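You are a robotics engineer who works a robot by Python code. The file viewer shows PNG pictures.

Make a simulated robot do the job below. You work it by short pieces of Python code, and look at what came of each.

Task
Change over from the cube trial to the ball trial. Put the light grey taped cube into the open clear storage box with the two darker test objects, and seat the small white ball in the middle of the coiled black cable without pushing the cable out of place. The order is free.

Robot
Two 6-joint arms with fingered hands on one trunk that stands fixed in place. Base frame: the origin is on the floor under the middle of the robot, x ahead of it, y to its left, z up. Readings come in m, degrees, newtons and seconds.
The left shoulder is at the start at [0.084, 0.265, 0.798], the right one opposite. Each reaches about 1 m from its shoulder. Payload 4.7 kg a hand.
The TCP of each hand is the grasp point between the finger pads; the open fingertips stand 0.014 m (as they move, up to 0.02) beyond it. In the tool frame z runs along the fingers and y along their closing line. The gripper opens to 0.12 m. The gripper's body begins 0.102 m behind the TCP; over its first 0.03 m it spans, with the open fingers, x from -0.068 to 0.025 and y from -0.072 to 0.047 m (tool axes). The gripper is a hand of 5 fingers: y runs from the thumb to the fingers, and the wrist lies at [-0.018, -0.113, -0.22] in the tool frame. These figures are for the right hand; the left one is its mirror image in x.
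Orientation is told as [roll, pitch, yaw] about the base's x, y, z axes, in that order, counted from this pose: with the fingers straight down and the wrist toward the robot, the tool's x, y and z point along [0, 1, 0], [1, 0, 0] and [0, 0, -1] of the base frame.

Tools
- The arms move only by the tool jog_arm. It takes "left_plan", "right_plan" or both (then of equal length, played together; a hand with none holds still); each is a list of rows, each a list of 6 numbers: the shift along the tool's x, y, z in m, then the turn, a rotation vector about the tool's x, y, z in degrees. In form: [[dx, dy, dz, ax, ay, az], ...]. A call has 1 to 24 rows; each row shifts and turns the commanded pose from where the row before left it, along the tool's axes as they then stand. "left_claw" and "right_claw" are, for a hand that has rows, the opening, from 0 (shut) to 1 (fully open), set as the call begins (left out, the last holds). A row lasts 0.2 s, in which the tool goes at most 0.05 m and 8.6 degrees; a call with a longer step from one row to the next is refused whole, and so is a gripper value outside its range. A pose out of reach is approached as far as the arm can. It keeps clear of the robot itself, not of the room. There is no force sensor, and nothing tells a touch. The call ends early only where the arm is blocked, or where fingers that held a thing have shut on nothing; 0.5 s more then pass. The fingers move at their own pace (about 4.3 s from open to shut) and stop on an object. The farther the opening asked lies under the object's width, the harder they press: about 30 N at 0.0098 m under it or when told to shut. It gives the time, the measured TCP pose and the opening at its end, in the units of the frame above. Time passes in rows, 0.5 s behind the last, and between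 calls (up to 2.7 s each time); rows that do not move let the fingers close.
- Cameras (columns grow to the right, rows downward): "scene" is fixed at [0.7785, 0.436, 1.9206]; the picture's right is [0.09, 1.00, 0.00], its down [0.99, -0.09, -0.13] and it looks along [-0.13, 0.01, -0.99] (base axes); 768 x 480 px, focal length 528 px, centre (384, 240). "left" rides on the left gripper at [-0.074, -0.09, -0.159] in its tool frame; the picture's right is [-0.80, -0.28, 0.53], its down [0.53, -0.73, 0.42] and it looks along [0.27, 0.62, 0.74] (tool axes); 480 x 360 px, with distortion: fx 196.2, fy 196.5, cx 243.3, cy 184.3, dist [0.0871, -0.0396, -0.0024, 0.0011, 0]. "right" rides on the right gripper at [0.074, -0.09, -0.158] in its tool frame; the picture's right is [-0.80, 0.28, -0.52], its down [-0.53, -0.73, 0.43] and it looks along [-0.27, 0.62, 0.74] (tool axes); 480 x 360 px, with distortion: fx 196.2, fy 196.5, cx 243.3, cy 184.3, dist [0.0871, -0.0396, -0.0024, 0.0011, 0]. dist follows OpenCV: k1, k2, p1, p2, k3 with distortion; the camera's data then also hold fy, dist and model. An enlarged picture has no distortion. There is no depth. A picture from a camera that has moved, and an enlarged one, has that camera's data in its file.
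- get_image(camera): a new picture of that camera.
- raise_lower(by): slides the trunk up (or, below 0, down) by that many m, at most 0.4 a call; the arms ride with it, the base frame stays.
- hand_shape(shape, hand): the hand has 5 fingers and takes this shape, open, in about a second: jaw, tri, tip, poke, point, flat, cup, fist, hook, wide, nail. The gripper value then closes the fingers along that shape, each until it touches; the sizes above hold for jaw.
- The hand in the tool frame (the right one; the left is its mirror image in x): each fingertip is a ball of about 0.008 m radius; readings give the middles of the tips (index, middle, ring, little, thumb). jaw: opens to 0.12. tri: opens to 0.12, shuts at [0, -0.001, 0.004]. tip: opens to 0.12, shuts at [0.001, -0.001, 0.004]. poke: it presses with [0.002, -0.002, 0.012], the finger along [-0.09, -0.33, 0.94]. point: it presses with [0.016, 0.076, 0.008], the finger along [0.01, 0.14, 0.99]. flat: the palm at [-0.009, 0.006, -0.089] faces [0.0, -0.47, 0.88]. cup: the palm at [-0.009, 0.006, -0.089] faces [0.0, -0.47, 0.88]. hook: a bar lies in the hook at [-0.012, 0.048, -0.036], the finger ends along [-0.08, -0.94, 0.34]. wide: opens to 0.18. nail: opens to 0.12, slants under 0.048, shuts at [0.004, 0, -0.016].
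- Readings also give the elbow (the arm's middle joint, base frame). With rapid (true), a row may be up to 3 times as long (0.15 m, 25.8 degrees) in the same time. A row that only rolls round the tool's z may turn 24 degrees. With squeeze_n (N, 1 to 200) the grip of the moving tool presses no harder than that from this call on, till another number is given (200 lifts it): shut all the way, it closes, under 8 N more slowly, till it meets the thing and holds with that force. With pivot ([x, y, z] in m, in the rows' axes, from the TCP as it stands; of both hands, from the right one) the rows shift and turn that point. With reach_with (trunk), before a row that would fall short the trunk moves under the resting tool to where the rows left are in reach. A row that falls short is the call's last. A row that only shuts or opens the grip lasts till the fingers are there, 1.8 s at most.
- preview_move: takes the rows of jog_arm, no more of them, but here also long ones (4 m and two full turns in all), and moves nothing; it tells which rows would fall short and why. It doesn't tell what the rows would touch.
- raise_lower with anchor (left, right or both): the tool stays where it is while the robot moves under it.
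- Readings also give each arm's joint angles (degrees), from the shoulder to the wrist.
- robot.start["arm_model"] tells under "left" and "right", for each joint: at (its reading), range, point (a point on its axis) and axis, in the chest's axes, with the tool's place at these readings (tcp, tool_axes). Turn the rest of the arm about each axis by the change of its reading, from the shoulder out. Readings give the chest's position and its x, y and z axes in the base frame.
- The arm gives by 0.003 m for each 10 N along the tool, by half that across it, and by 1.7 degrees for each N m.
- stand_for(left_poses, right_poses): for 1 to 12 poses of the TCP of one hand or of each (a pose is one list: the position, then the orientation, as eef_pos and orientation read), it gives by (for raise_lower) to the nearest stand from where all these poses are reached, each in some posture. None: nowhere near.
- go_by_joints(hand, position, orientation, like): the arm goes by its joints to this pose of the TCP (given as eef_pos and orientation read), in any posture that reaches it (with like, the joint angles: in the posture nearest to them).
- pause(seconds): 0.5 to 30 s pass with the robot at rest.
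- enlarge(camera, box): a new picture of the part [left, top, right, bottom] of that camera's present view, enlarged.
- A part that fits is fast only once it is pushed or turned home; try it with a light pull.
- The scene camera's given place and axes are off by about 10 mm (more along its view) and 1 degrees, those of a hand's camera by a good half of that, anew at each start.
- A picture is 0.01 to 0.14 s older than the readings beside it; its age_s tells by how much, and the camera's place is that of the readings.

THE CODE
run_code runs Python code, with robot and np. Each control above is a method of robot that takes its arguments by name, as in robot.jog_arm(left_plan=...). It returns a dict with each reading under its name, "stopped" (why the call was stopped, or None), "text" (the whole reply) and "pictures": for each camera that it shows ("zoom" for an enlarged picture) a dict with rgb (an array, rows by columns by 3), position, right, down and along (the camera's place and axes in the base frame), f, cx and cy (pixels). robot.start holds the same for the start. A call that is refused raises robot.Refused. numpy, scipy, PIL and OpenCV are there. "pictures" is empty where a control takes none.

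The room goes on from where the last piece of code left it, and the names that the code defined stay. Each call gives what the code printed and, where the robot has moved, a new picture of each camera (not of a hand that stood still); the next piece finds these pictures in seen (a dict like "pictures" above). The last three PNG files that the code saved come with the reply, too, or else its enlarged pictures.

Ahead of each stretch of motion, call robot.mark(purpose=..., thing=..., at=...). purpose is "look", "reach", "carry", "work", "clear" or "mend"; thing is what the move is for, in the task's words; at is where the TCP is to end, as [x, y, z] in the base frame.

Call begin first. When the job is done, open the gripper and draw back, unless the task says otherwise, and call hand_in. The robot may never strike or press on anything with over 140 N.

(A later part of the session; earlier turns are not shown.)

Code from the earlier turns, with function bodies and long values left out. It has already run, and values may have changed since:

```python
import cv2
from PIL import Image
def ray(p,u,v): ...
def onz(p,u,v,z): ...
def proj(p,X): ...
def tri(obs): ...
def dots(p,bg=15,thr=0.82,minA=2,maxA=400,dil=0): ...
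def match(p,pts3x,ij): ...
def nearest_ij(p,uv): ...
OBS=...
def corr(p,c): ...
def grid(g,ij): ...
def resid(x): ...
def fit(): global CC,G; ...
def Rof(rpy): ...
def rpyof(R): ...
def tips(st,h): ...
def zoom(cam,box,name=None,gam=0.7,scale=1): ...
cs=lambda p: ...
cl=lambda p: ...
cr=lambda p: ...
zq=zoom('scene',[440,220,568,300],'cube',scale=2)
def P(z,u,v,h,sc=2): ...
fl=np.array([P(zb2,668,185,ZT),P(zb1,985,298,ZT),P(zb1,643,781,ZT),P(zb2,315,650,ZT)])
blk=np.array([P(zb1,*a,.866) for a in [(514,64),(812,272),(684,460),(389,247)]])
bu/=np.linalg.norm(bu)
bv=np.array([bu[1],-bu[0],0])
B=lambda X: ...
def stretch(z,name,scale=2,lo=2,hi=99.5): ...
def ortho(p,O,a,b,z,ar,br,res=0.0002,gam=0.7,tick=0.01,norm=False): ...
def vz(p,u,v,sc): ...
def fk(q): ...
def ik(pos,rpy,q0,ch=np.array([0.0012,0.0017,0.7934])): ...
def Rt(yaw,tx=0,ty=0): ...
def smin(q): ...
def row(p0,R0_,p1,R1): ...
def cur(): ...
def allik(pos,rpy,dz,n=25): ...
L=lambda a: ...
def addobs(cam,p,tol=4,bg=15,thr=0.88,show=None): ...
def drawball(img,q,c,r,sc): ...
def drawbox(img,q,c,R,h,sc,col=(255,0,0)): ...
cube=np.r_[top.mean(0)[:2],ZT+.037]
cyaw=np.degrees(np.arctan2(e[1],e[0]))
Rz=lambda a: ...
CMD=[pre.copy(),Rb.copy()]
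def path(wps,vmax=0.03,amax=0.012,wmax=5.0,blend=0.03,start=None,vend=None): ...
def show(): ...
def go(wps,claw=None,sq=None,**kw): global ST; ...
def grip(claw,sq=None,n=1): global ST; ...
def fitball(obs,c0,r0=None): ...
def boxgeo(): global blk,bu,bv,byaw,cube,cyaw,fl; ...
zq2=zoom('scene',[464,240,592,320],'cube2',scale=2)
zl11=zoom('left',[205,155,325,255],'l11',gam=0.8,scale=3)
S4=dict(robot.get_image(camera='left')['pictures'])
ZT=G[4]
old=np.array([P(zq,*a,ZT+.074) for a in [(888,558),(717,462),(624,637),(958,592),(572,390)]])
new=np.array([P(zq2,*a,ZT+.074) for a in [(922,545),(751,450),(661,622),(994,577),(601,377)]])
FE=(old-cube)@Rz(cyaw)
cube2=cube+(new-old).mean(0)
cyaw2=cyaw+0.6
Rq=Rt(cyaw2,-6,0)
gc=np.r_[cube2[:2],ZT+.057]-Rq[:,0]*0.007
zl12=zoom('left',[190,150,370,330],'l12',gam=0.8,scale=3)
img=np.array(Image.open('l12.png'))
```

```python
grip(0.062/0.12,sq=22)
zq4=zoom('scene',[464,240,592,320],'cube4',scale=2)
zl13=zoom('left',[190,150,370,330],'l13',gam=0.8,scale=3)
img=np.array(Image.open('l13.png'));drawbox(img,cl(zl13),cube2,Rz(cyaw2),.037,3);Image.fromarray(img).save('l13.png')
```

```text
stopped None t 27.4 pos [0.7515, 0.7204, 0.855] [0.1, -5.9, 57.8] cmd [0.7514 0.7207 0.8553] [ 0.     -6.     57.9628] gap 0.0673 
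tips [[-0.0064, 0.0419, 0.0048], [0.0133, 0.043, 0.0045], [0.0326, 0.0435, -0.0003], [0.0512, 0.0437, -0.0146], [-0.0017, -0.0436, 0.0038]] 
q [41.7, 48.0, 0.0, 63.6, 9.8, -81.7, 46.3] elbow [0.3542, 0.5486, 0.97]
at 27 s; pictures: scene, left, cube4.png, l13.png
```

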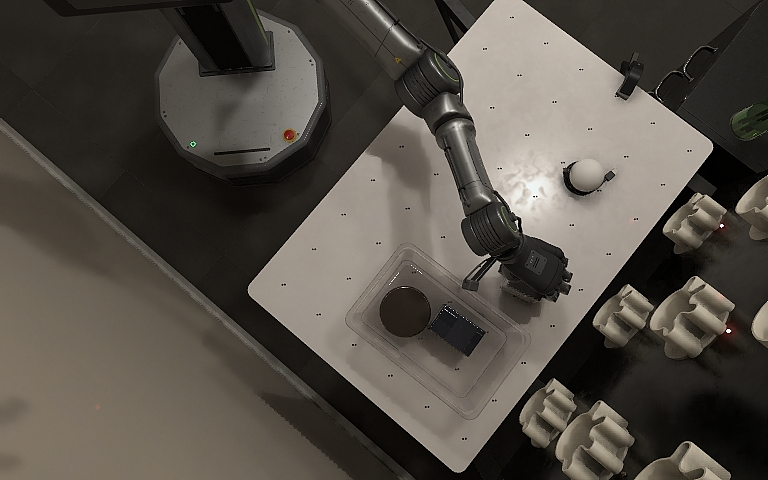

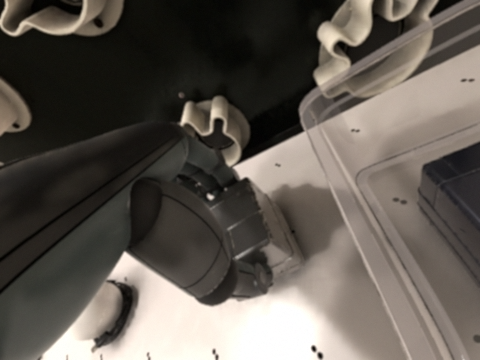

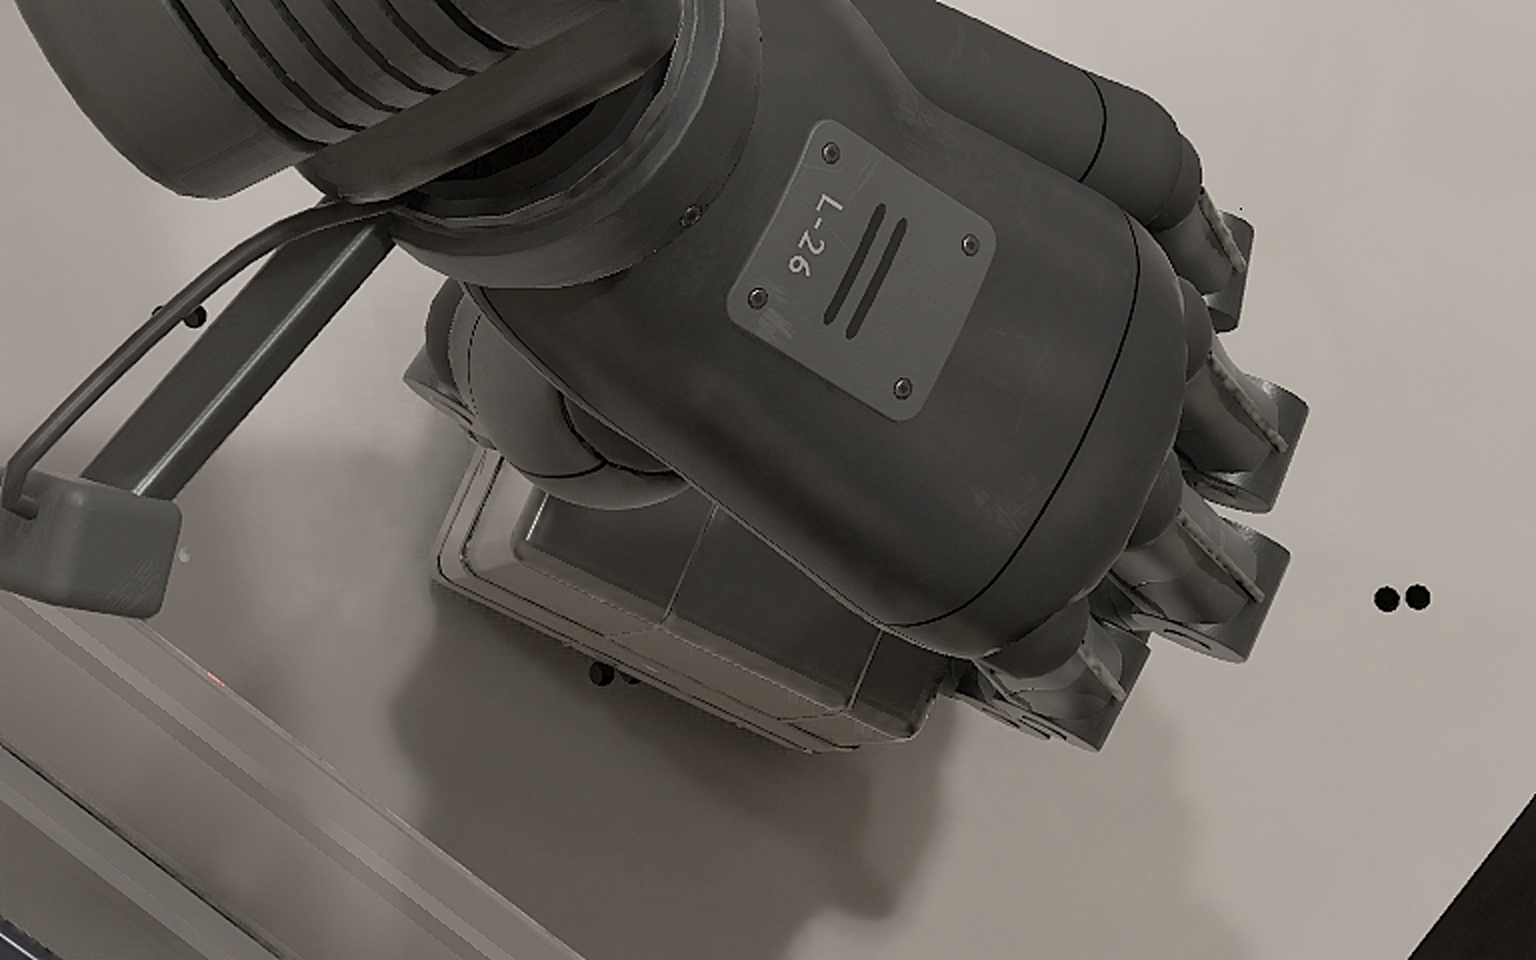

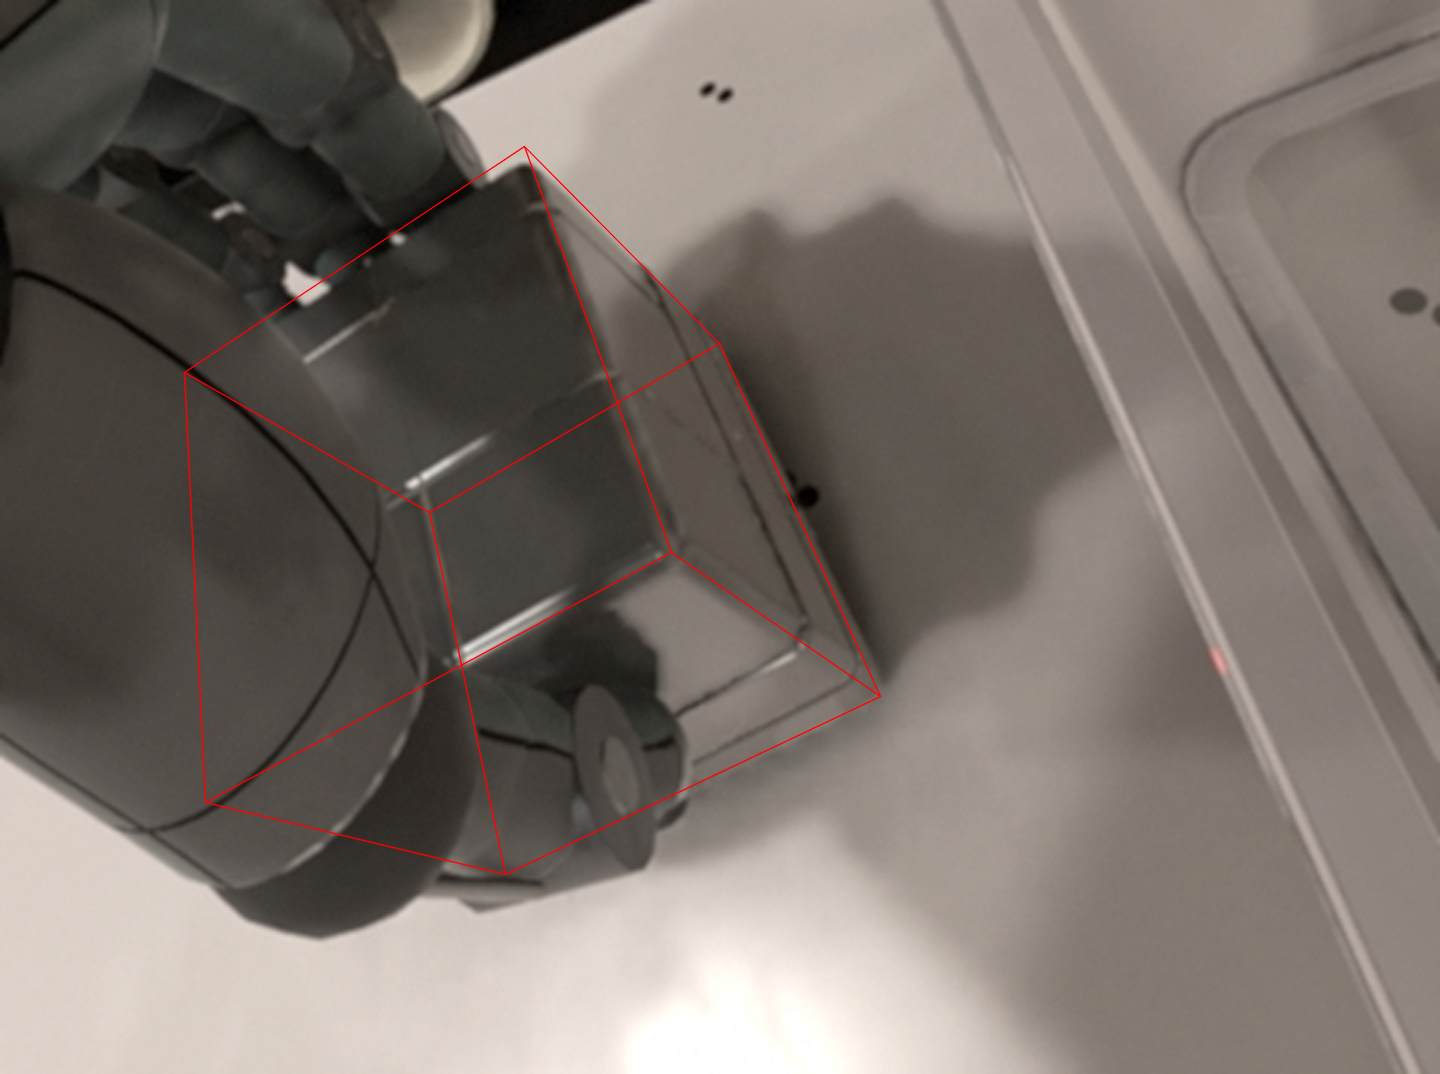

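```python
cg=cube2+np.array([0.0003,-0.0007,0]);Rcg=Rz(cyaw2+1.5)
Tc=CMD[1].T@(cg-CMD[0]);Rtc=CMD[1].T@Rcg
def tool_for(c,Rc_): 
    R=Rc_@Rtc.T;return c-R@Tc,R
def inbox(u,v,zb): 
    x=fl[0]+u*bu+v*bv;return np.r_[x[:2],zb+.037]
Rtg=Rz(byaw+0.7)
w1=(CMD[0]+[0,0,.145],CMD[1]);w2=tool_for(inbox(.192,.134,.945),Rtg);w3=tool_for(inbox(.192,.134,.910),Rtg)
robot.mark(purpose='carry',thing='light grey taped cube',at=L(tool_for(inbox(.192,.126,ZT+.002),Rtg)[0]))
go([w1,w2,w3],vmax=0.035,amax=0.012,blend=0.04,vend=0.008)
zq5=zoom('scene',[390,330,518,410],'cube5',scale=2)
zl14=zoom('left',[190,150,370,330],'l14',gam=0.8,scale=3)
zr14=zoom('right',[0,85,100,165],'r14',gam=0.7,scale=3)
p,R=cur();cc=p+R@Tc;RR=R@Rtc;print(B(cc),cc)
for n,q,sc in (('cube5',cs(zq5),2),('l14',cl(zl14),3),('r14',cr(zr14),3)):
    img=np.array(Image.open(n+'.png'));drawbox(img,q,cc,RR,.037,sc);Image.fromarray(img).save(n+'.png')
```

```text
16 rows
stopped None t 32.0 pos [0.9071, 0.5278, 0.9669] [-0.1, -6.1, 46.5] cmd [0.9071 0.527  0.967 ] [ 0.     -6.     46.5694] gap 0.0676 
tips [[-0.007, 0.0417, 0.0049], [0.0133, 0.043, 0.0045], [0.0326, 0.0435, -0.0003], [0.0496, 0.0426, -0.0149], [0.0007, -0.0446, 0.004]] 
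q [68.4, 32.0, 0.0, 43.0, -3.3, -80.5, 38.5] elbow [0.4858, 0.4014, 1.0733]
[0.1927 0.1335] [0.9022 0.5319 0.9469]
at 32 s; pictures: scene, left, cube5.png, l14.png, r14.png
```

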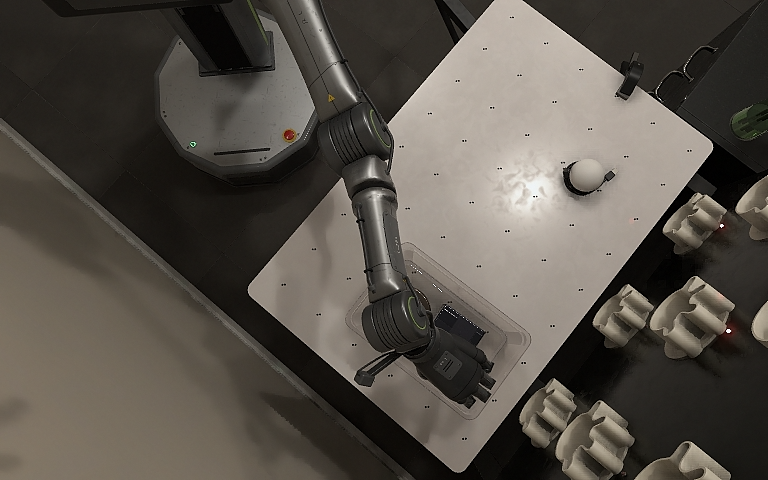

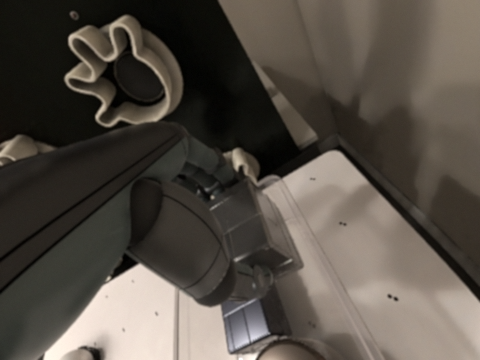

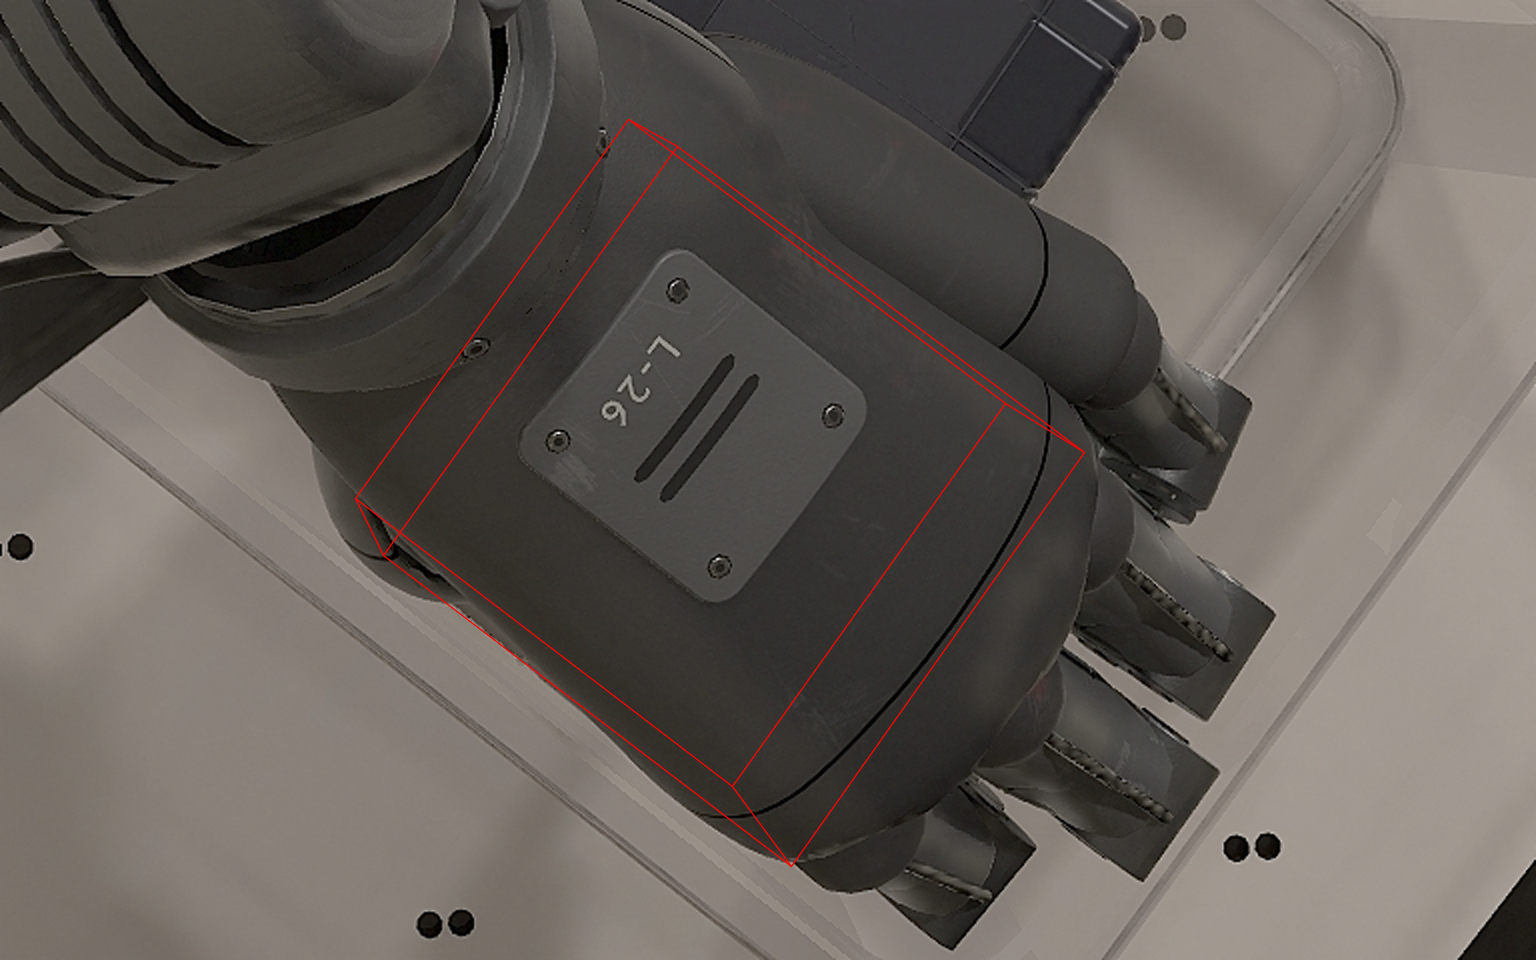

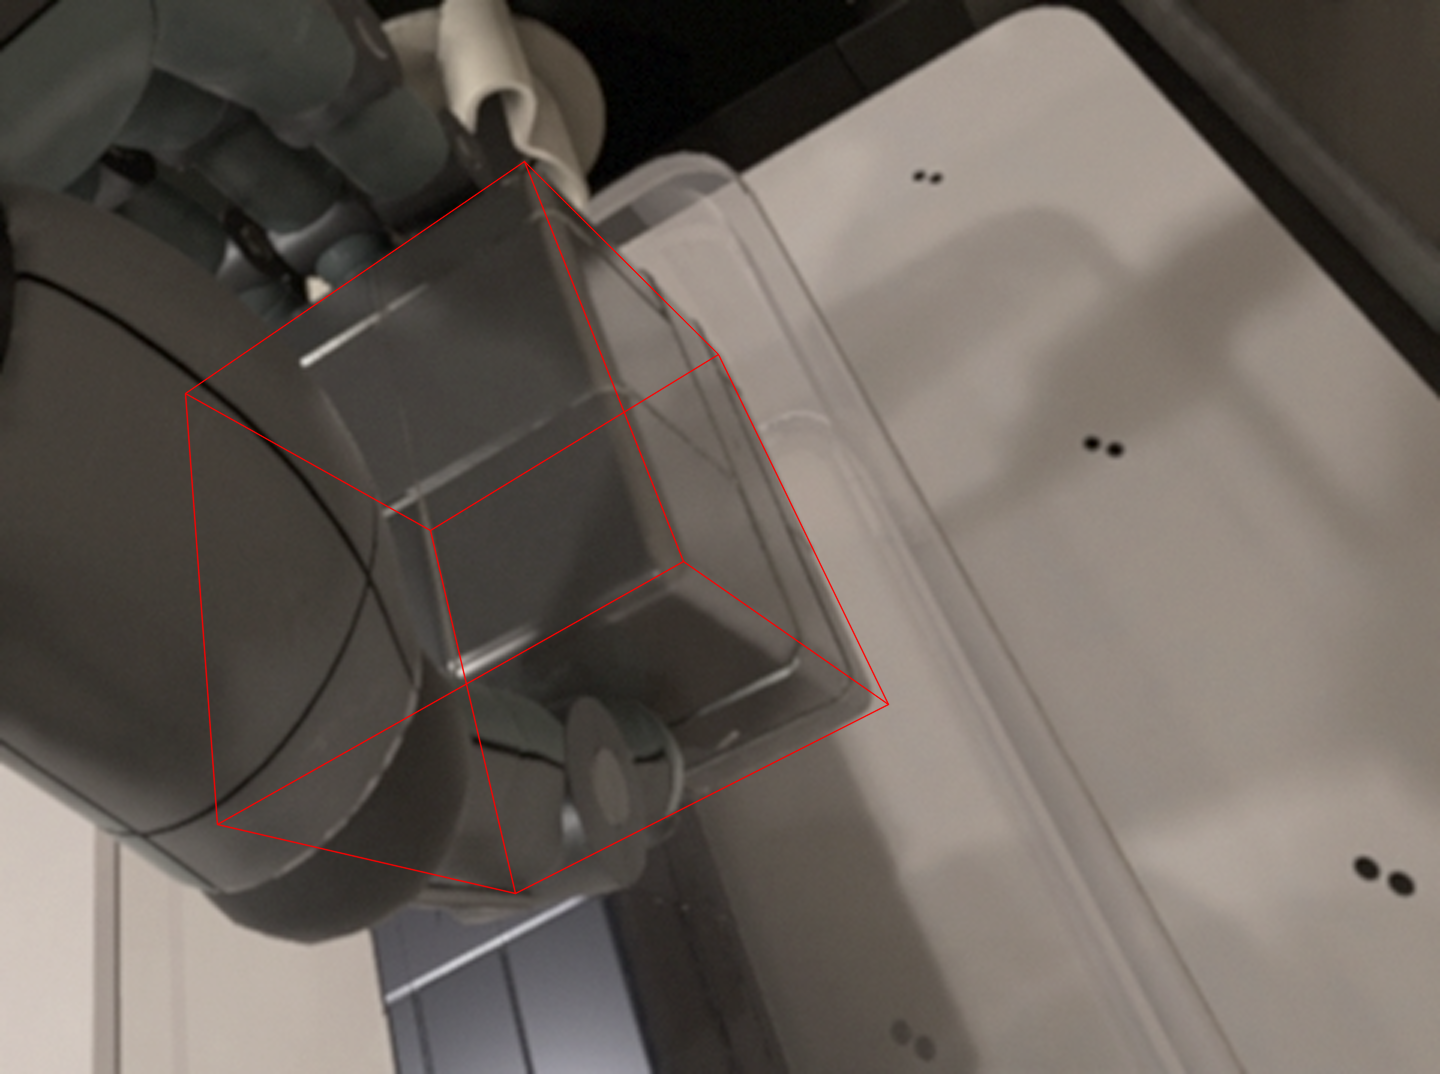

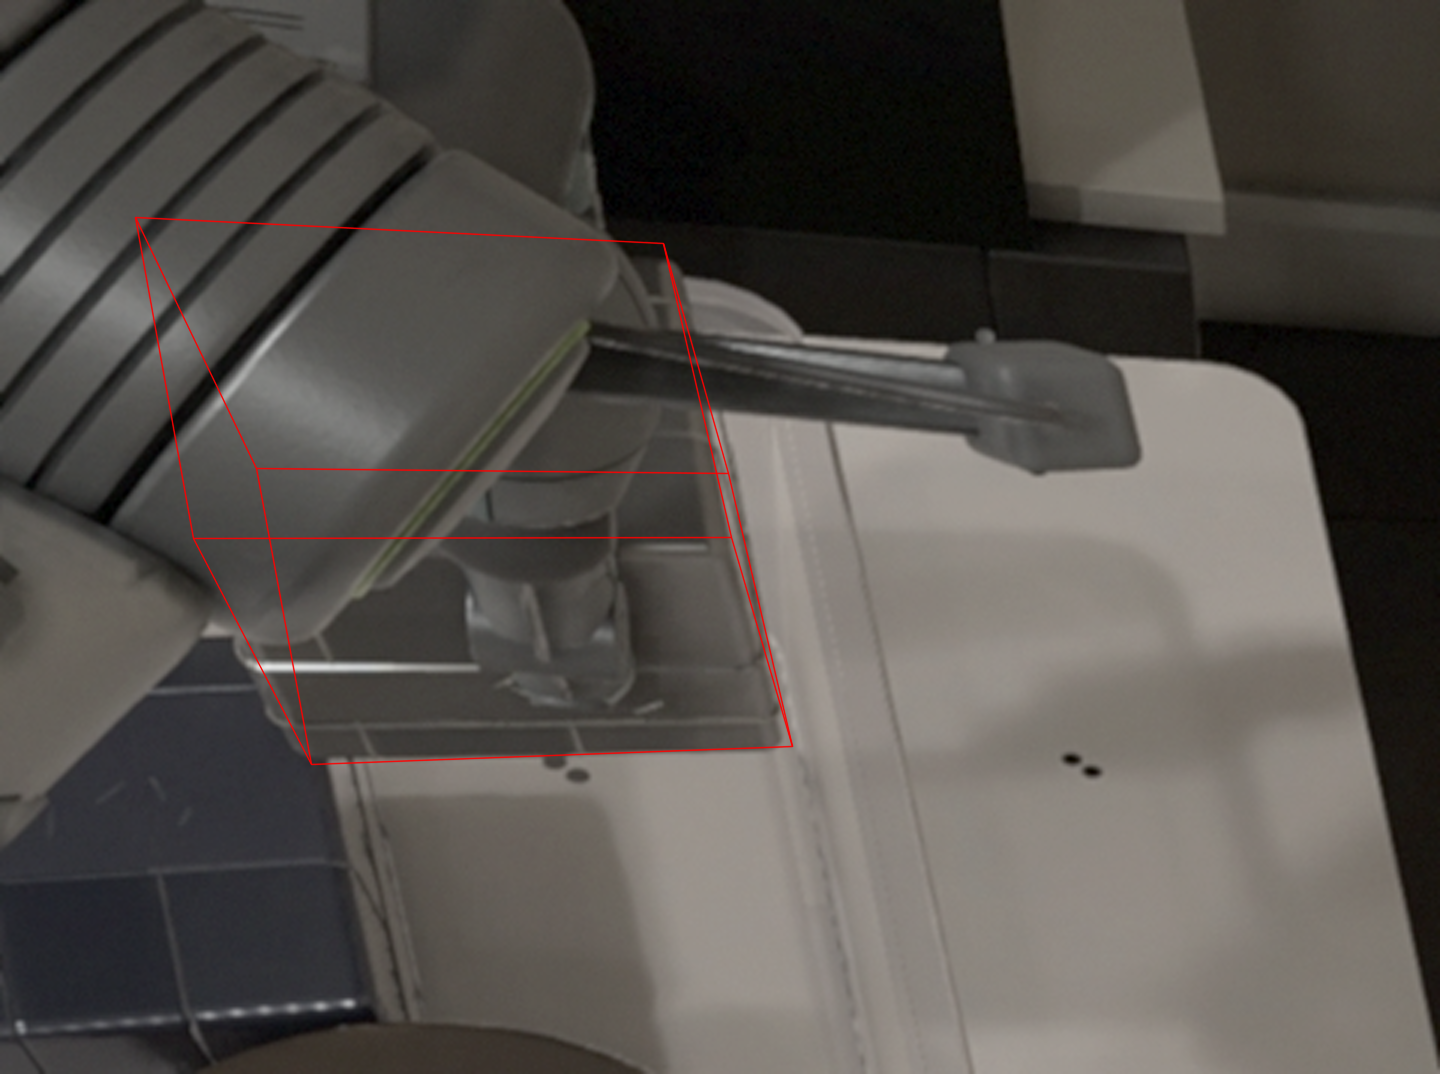

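```python
def Bp(u,v,z): return np.r_[(fl[0]+u*bu+v*bv)[:2],z]
def line(img,q,a,b,sc,col):
    uv=proj(q,np.array([a,b]))*sc;cv2.line(img,tuple(map(int,uv[0])),tuple(map(int,uv[1])),col,1,cv2.LINE_AA)
def rview(name,box=[8,118,72,166]):
    z=zoom('right',box,name,gam=0.65,scale=3);img=np.array(Image.open(name+'.png'));q=cr(z)
    line(img,q,blk[2],blk[3],3,(0,255,0));line(img,q,Bp(.1,.1705,ZT),Bp(.27,.1705,ZT),3,(0,255,0));line(img,q,Bp(.1,.1895,.897),Bp(.27,.1895,.897),3,(0,255,0))
    Image.fromarray(img).save(name+'o.png');return z
zr15=rview('r15')
addobs('left',seen['left'],bg=21);OBS.pop()
addobs('right',robot.get_image(camera='right')['pictures']['right'],bg=11,thr=.92);OBS.pop();
```

```text
left 6 [([3, 4], [0.3, -0.2]), ([3, 5], [0.3, -0.4]), ([4, 4], [0.3, -0.2]), ([8, 3], [0.6, -0.6]), ([8, 4], [0.2, -0.5]), ([8, 5], [0.4, -0.3])]
right 7 [([7, 0], [-0.0, 0.2]), ([7, 1], [0.1, 0.3]), ([8, 0], [-0.1, 0.2]), ([8, 1], [-0.2, 0.3]), ([8, 2], [-0.2, 0.2]), ([8, 3], [0.3, 0.6]), ([8, 4], [0.2, 0.4])]
at 32 s; pictures: r15.png, r15o.png
```

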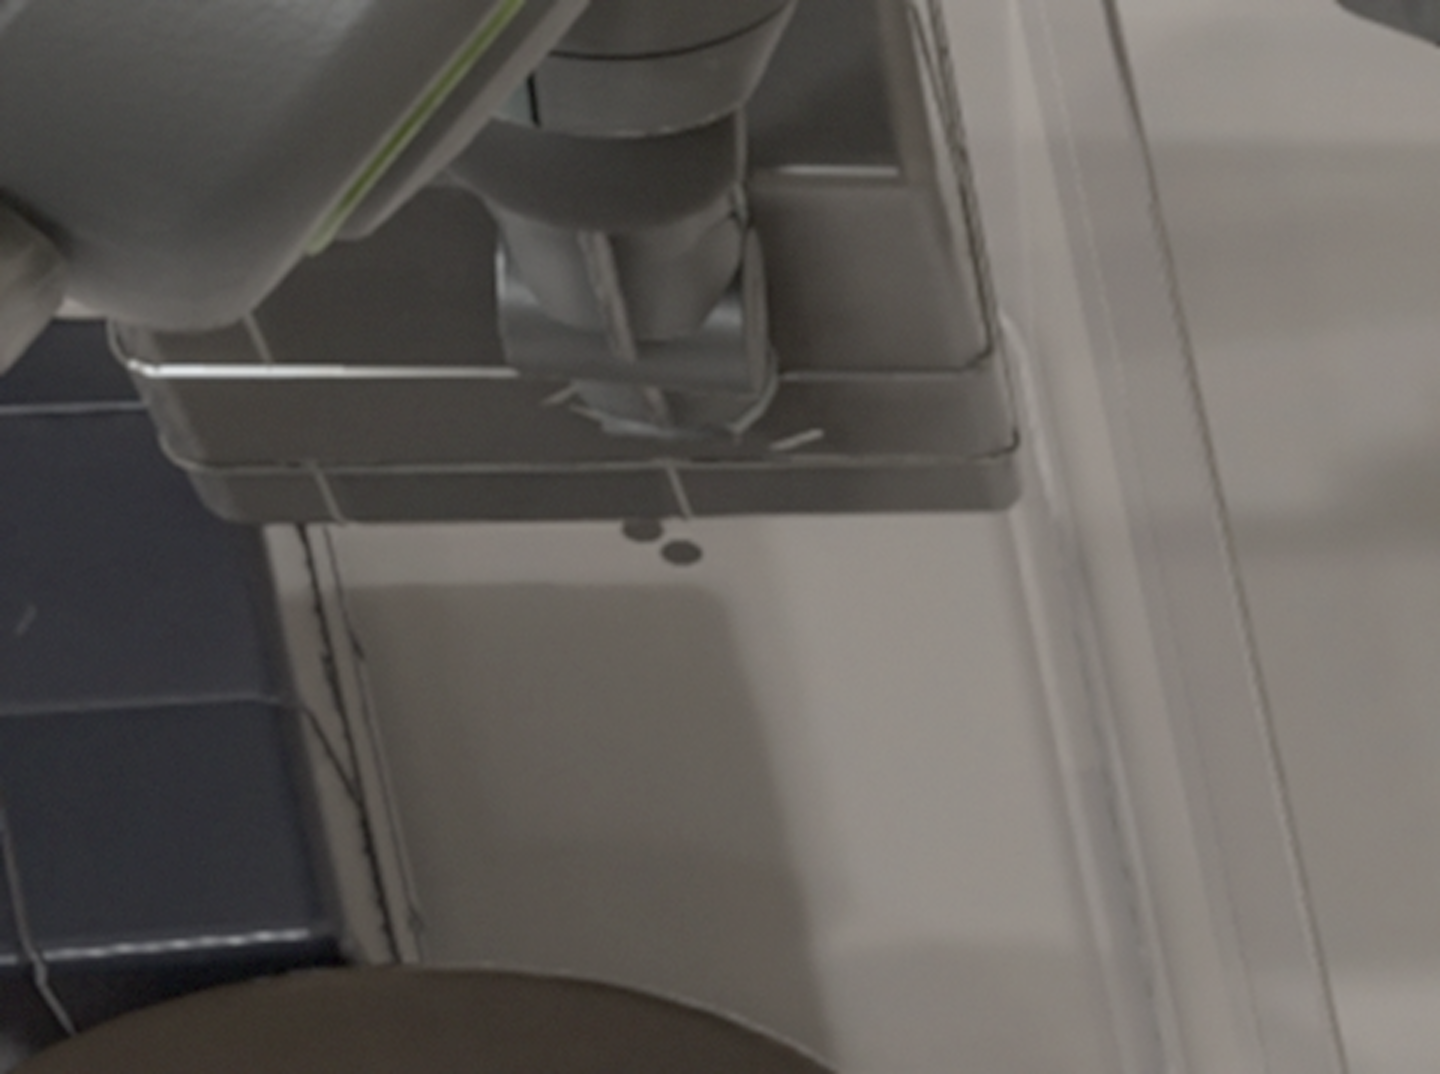

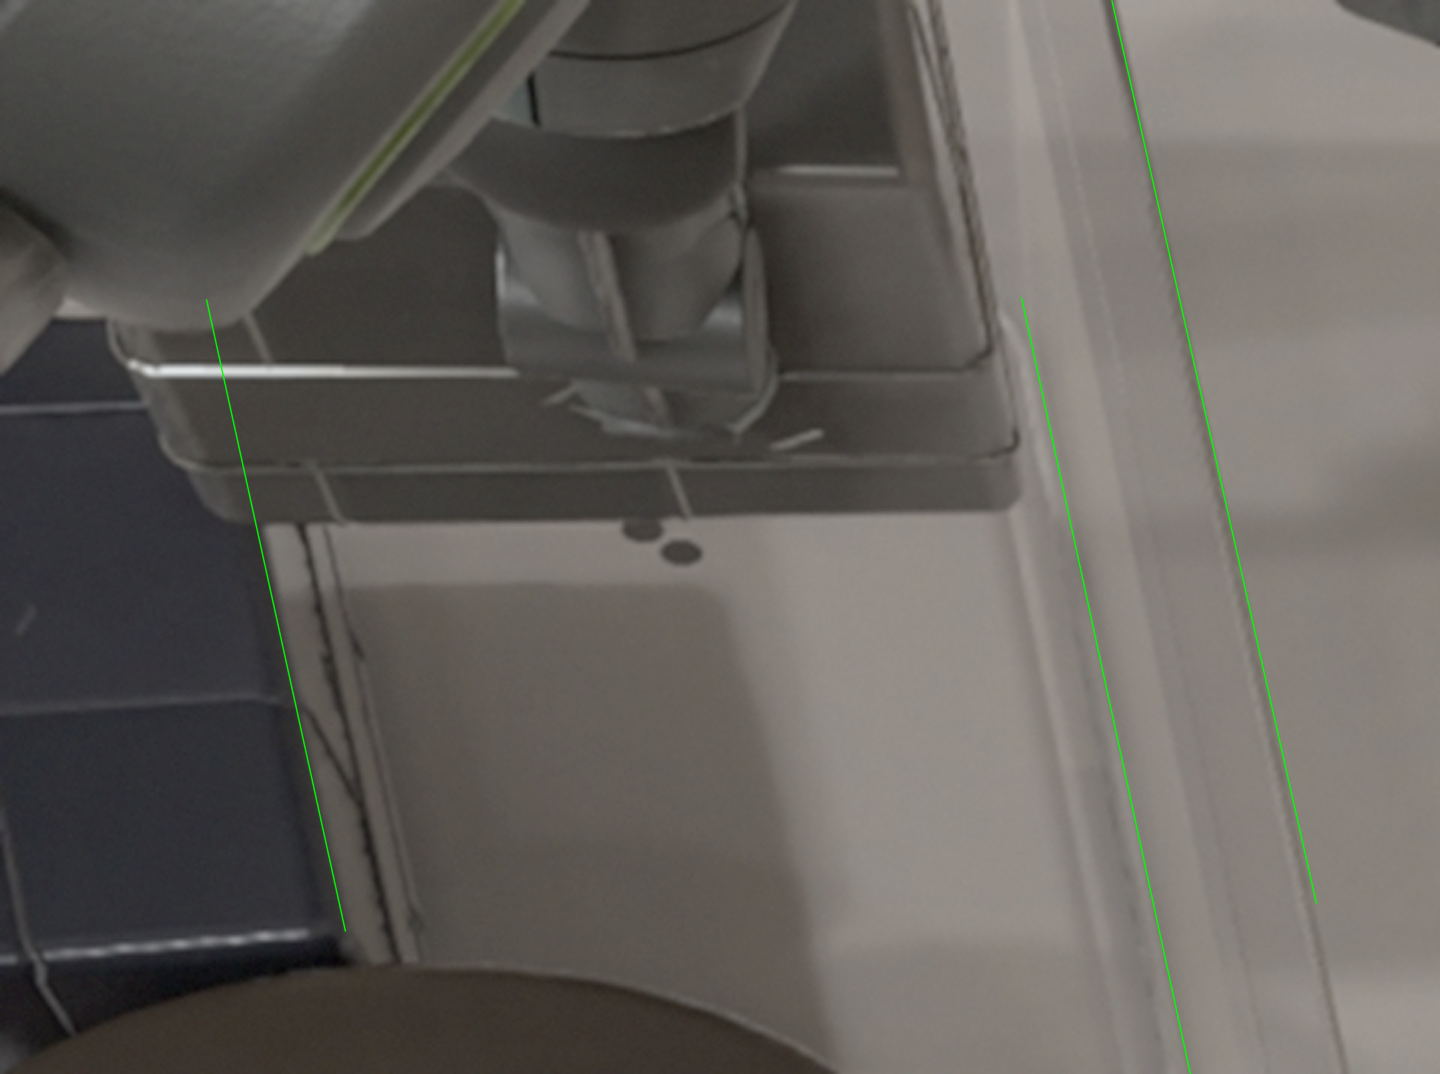

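```python
def RB(z,u,v,h): return B(onz(cr(z),u/3,v/3,h))
print('bottom left',RB(zr15,205,505,.913),'bottom right',RB(zr15,1021,493,.913),'edge',RB(zr15,260,523,.911),RB(zr15,980,511,.911))
print('tape marks',RB(zr15,345,521,.911),RB(zr15,690,516,.911))
print('top right',RB(zr15,930,170,.981),RB(zr15,902,10,.981))
print('block',RB(zr15,297,705,.862),RB(zr15,263,530,.862),RB(zr15,358,790,.83),RB(zr15,424,930,.803))
print('wall',RB(zr15,1165,700,.901),RB(zr15,1178,700,.901),RB(zr15,1100,700,.805))
print('scene far edge',B(P(zq5,500,644,.915)),B(P(zq5,500,644,.98)))
```

```text
bottom left [0.1573 0.0952] bottom right [0.1557 0.1693] edge [0.1558 0.0993] [0.1544 0.1648]
tape marks [0.1558 0.1066] [0.155  0.1373]
top right [0.1558 0.1695] [0.1794 0.1701]
block [0.1611 0.0933] [0.1881 0.0929] [0.1678 0.0934] [0.1615 0.094 ]
wall [0.1305 0.1788] [0.1304 0.1801] [0.192  0.1697]
scene far edge [0.1871 0.1747] [0.1778 0.1708]
at 32 s; pictures: none, as the robot has not moved
```

```python
c0=CMD[0]+CMD[1]@Tc;Rn=Rz(1.8)@CMD[1]
def at(d): return (c0+d-Rn@Tc,Rn)
Z=np.array([0,0,1.])
go([at(0.0012*bv-0.025*Z),at(0.0012*bv-0.054*Z)],vmax=0.014,amax=0.01,vend=0.004,blend=0.01)
zr16=rview('r16')
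zl16=zoom('left',[190,180,370,360],'l16',gam=0.7,scale=3)
```

```text
7 rows
stopped None t 33.7 pos [0.9087, 0.5274, 0.9113] [0.0, -6.0, 48.3] cmd [0.9081 0.5263 0.913 ] [-0.     -6.     48.3694] gap 0.0676 
tips [[-0.007, 0.0417, 0.0049], [0.0133, 0.043, 0.0045], [0.0326, 0.0435, -0.0003], [0.0515, 0.043, -0.0152], [0.0003, -0.0447, 0.0039]] 
q [65.5, 30.1, 0.0, 40.9, -5.7, -76.6, 42.2] elbow [0.4821, 0.3948, 1.0469]
at 34 s; pictures: scene, left, r16.png, r16o.png, l16.png
```

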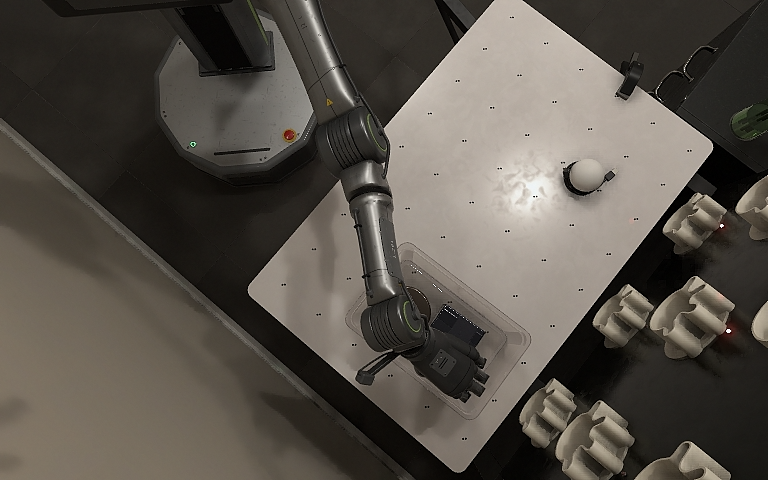

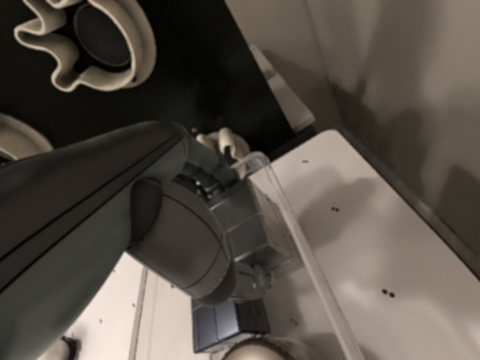

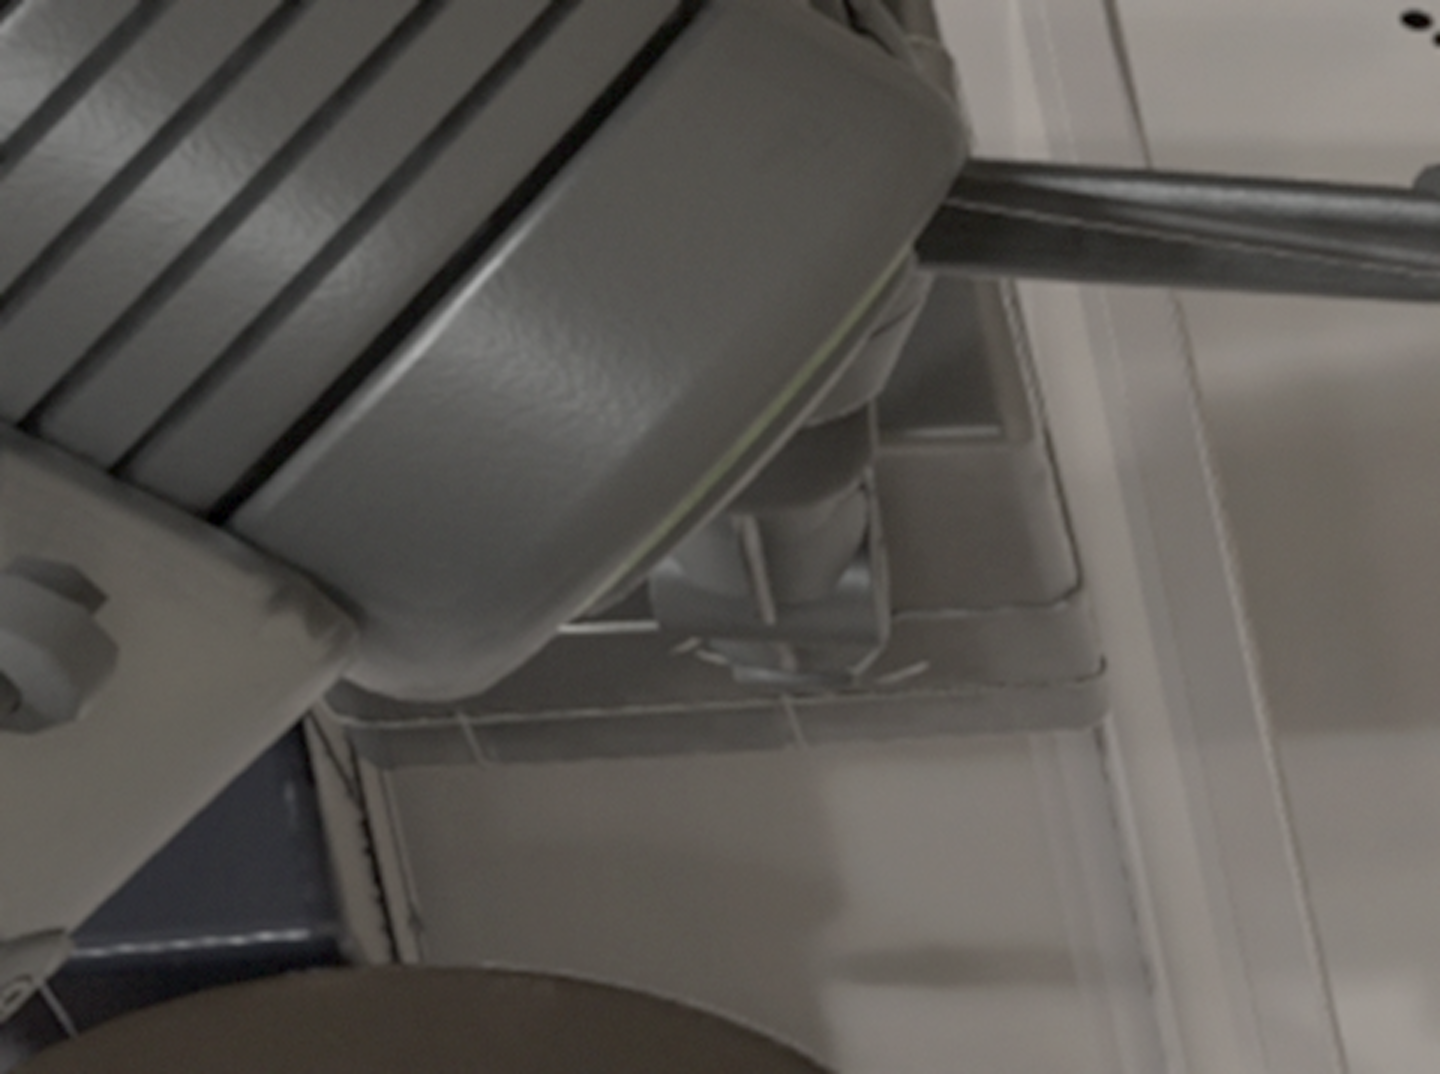

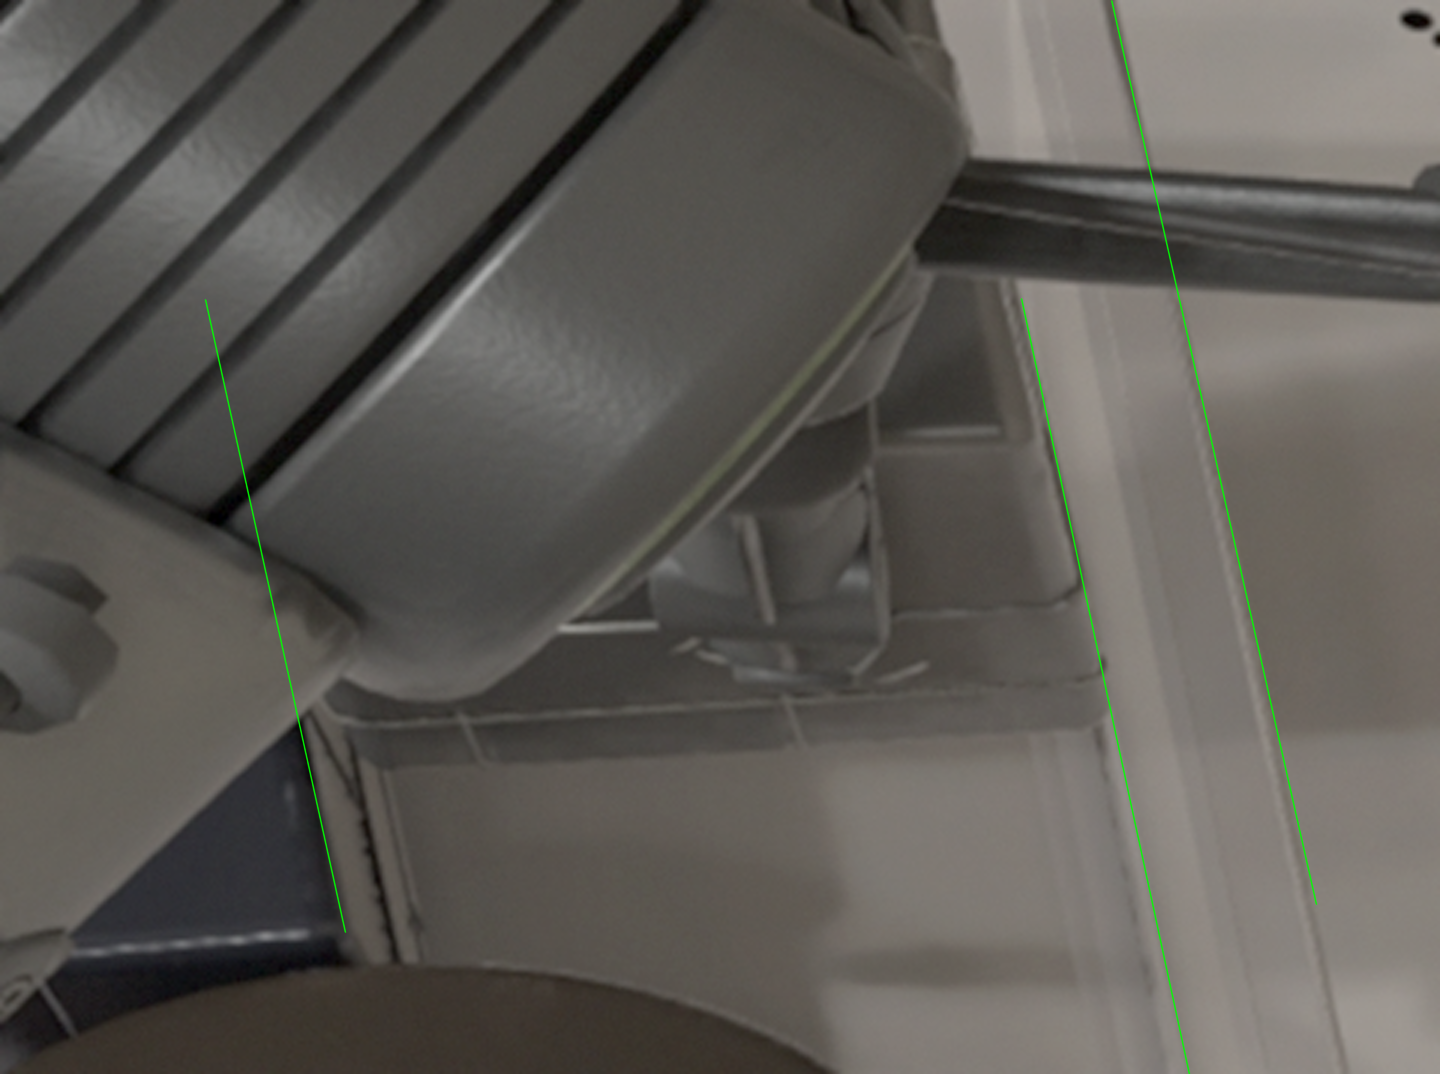

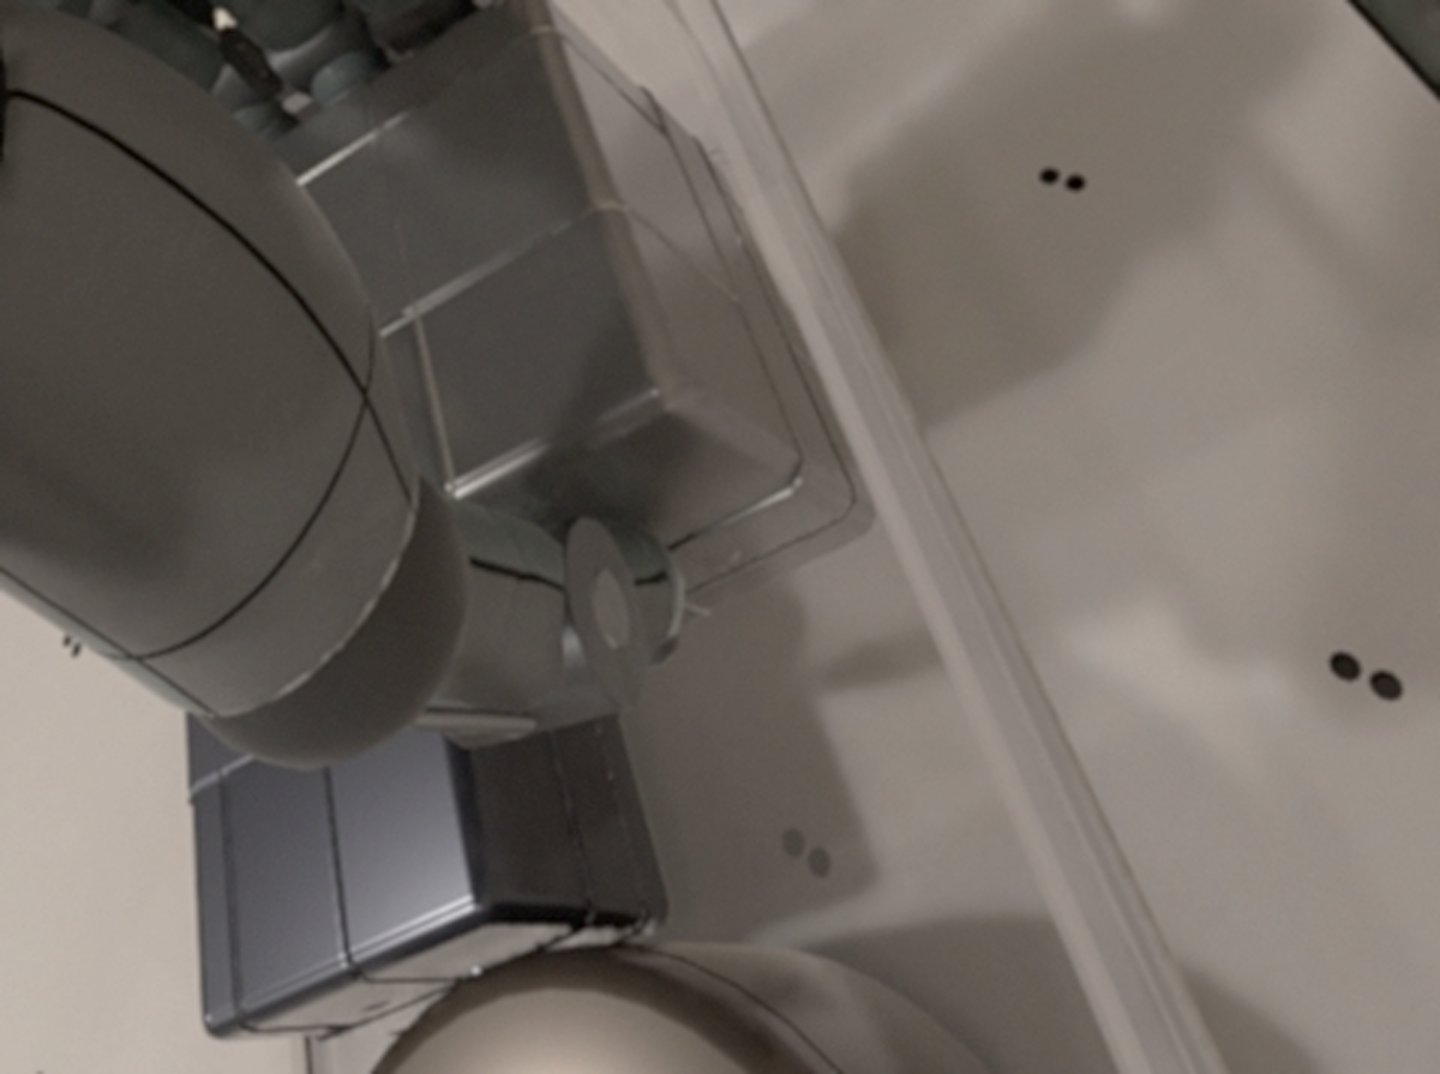

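```python
print(RB(zr16,352,755,.858),RB(zr16,1108,712,.858))
c0=CMD[0]+CMD[1]@Tc
go([at(-0.002*bv-0.012*Z),at(-0.0105*bv-0.040*Z),at(-0.0105*bv-0.0545*Z)],vmax=0.008,amax=0.008,vend=0.003,blend=0.006)
zr17=rview('r17',[0,112,80,172])
zl17=zoom('left',[190,180,370,360],'l17',gam=0.7,scale=3)
zs17=zoom('scene',[380,295,580,425],'s17',scale=2)
```

```text
[0.1557 0.097 ] [0.1564 0.1717]
9 rows
stopped None t 35.8 pos [0.8998, 0.5339, 0.8588] [0.0, -6.2, 48.4] cmd [0.9004 0.5334 0.8585] [-0.     -6.     48.3694] gap 0.0676 
tips [[-0.007, 0.0417, 0.0049], [0.0133, 0.043, 0.0045], [0.0326, 0.0435, -0.0003], [0.0515, 0.043, -0.0152], [-0.0014, -0.0446, 0.0041]] 
q [61.0, 29.4, 0.0, 41.6, -5.8, -73.1, 43.8] elbow [0.4719, 0.3999, 1.0124]
at 36 s; pictures: scene, left, r17o.png, l17.png, s17.png
```

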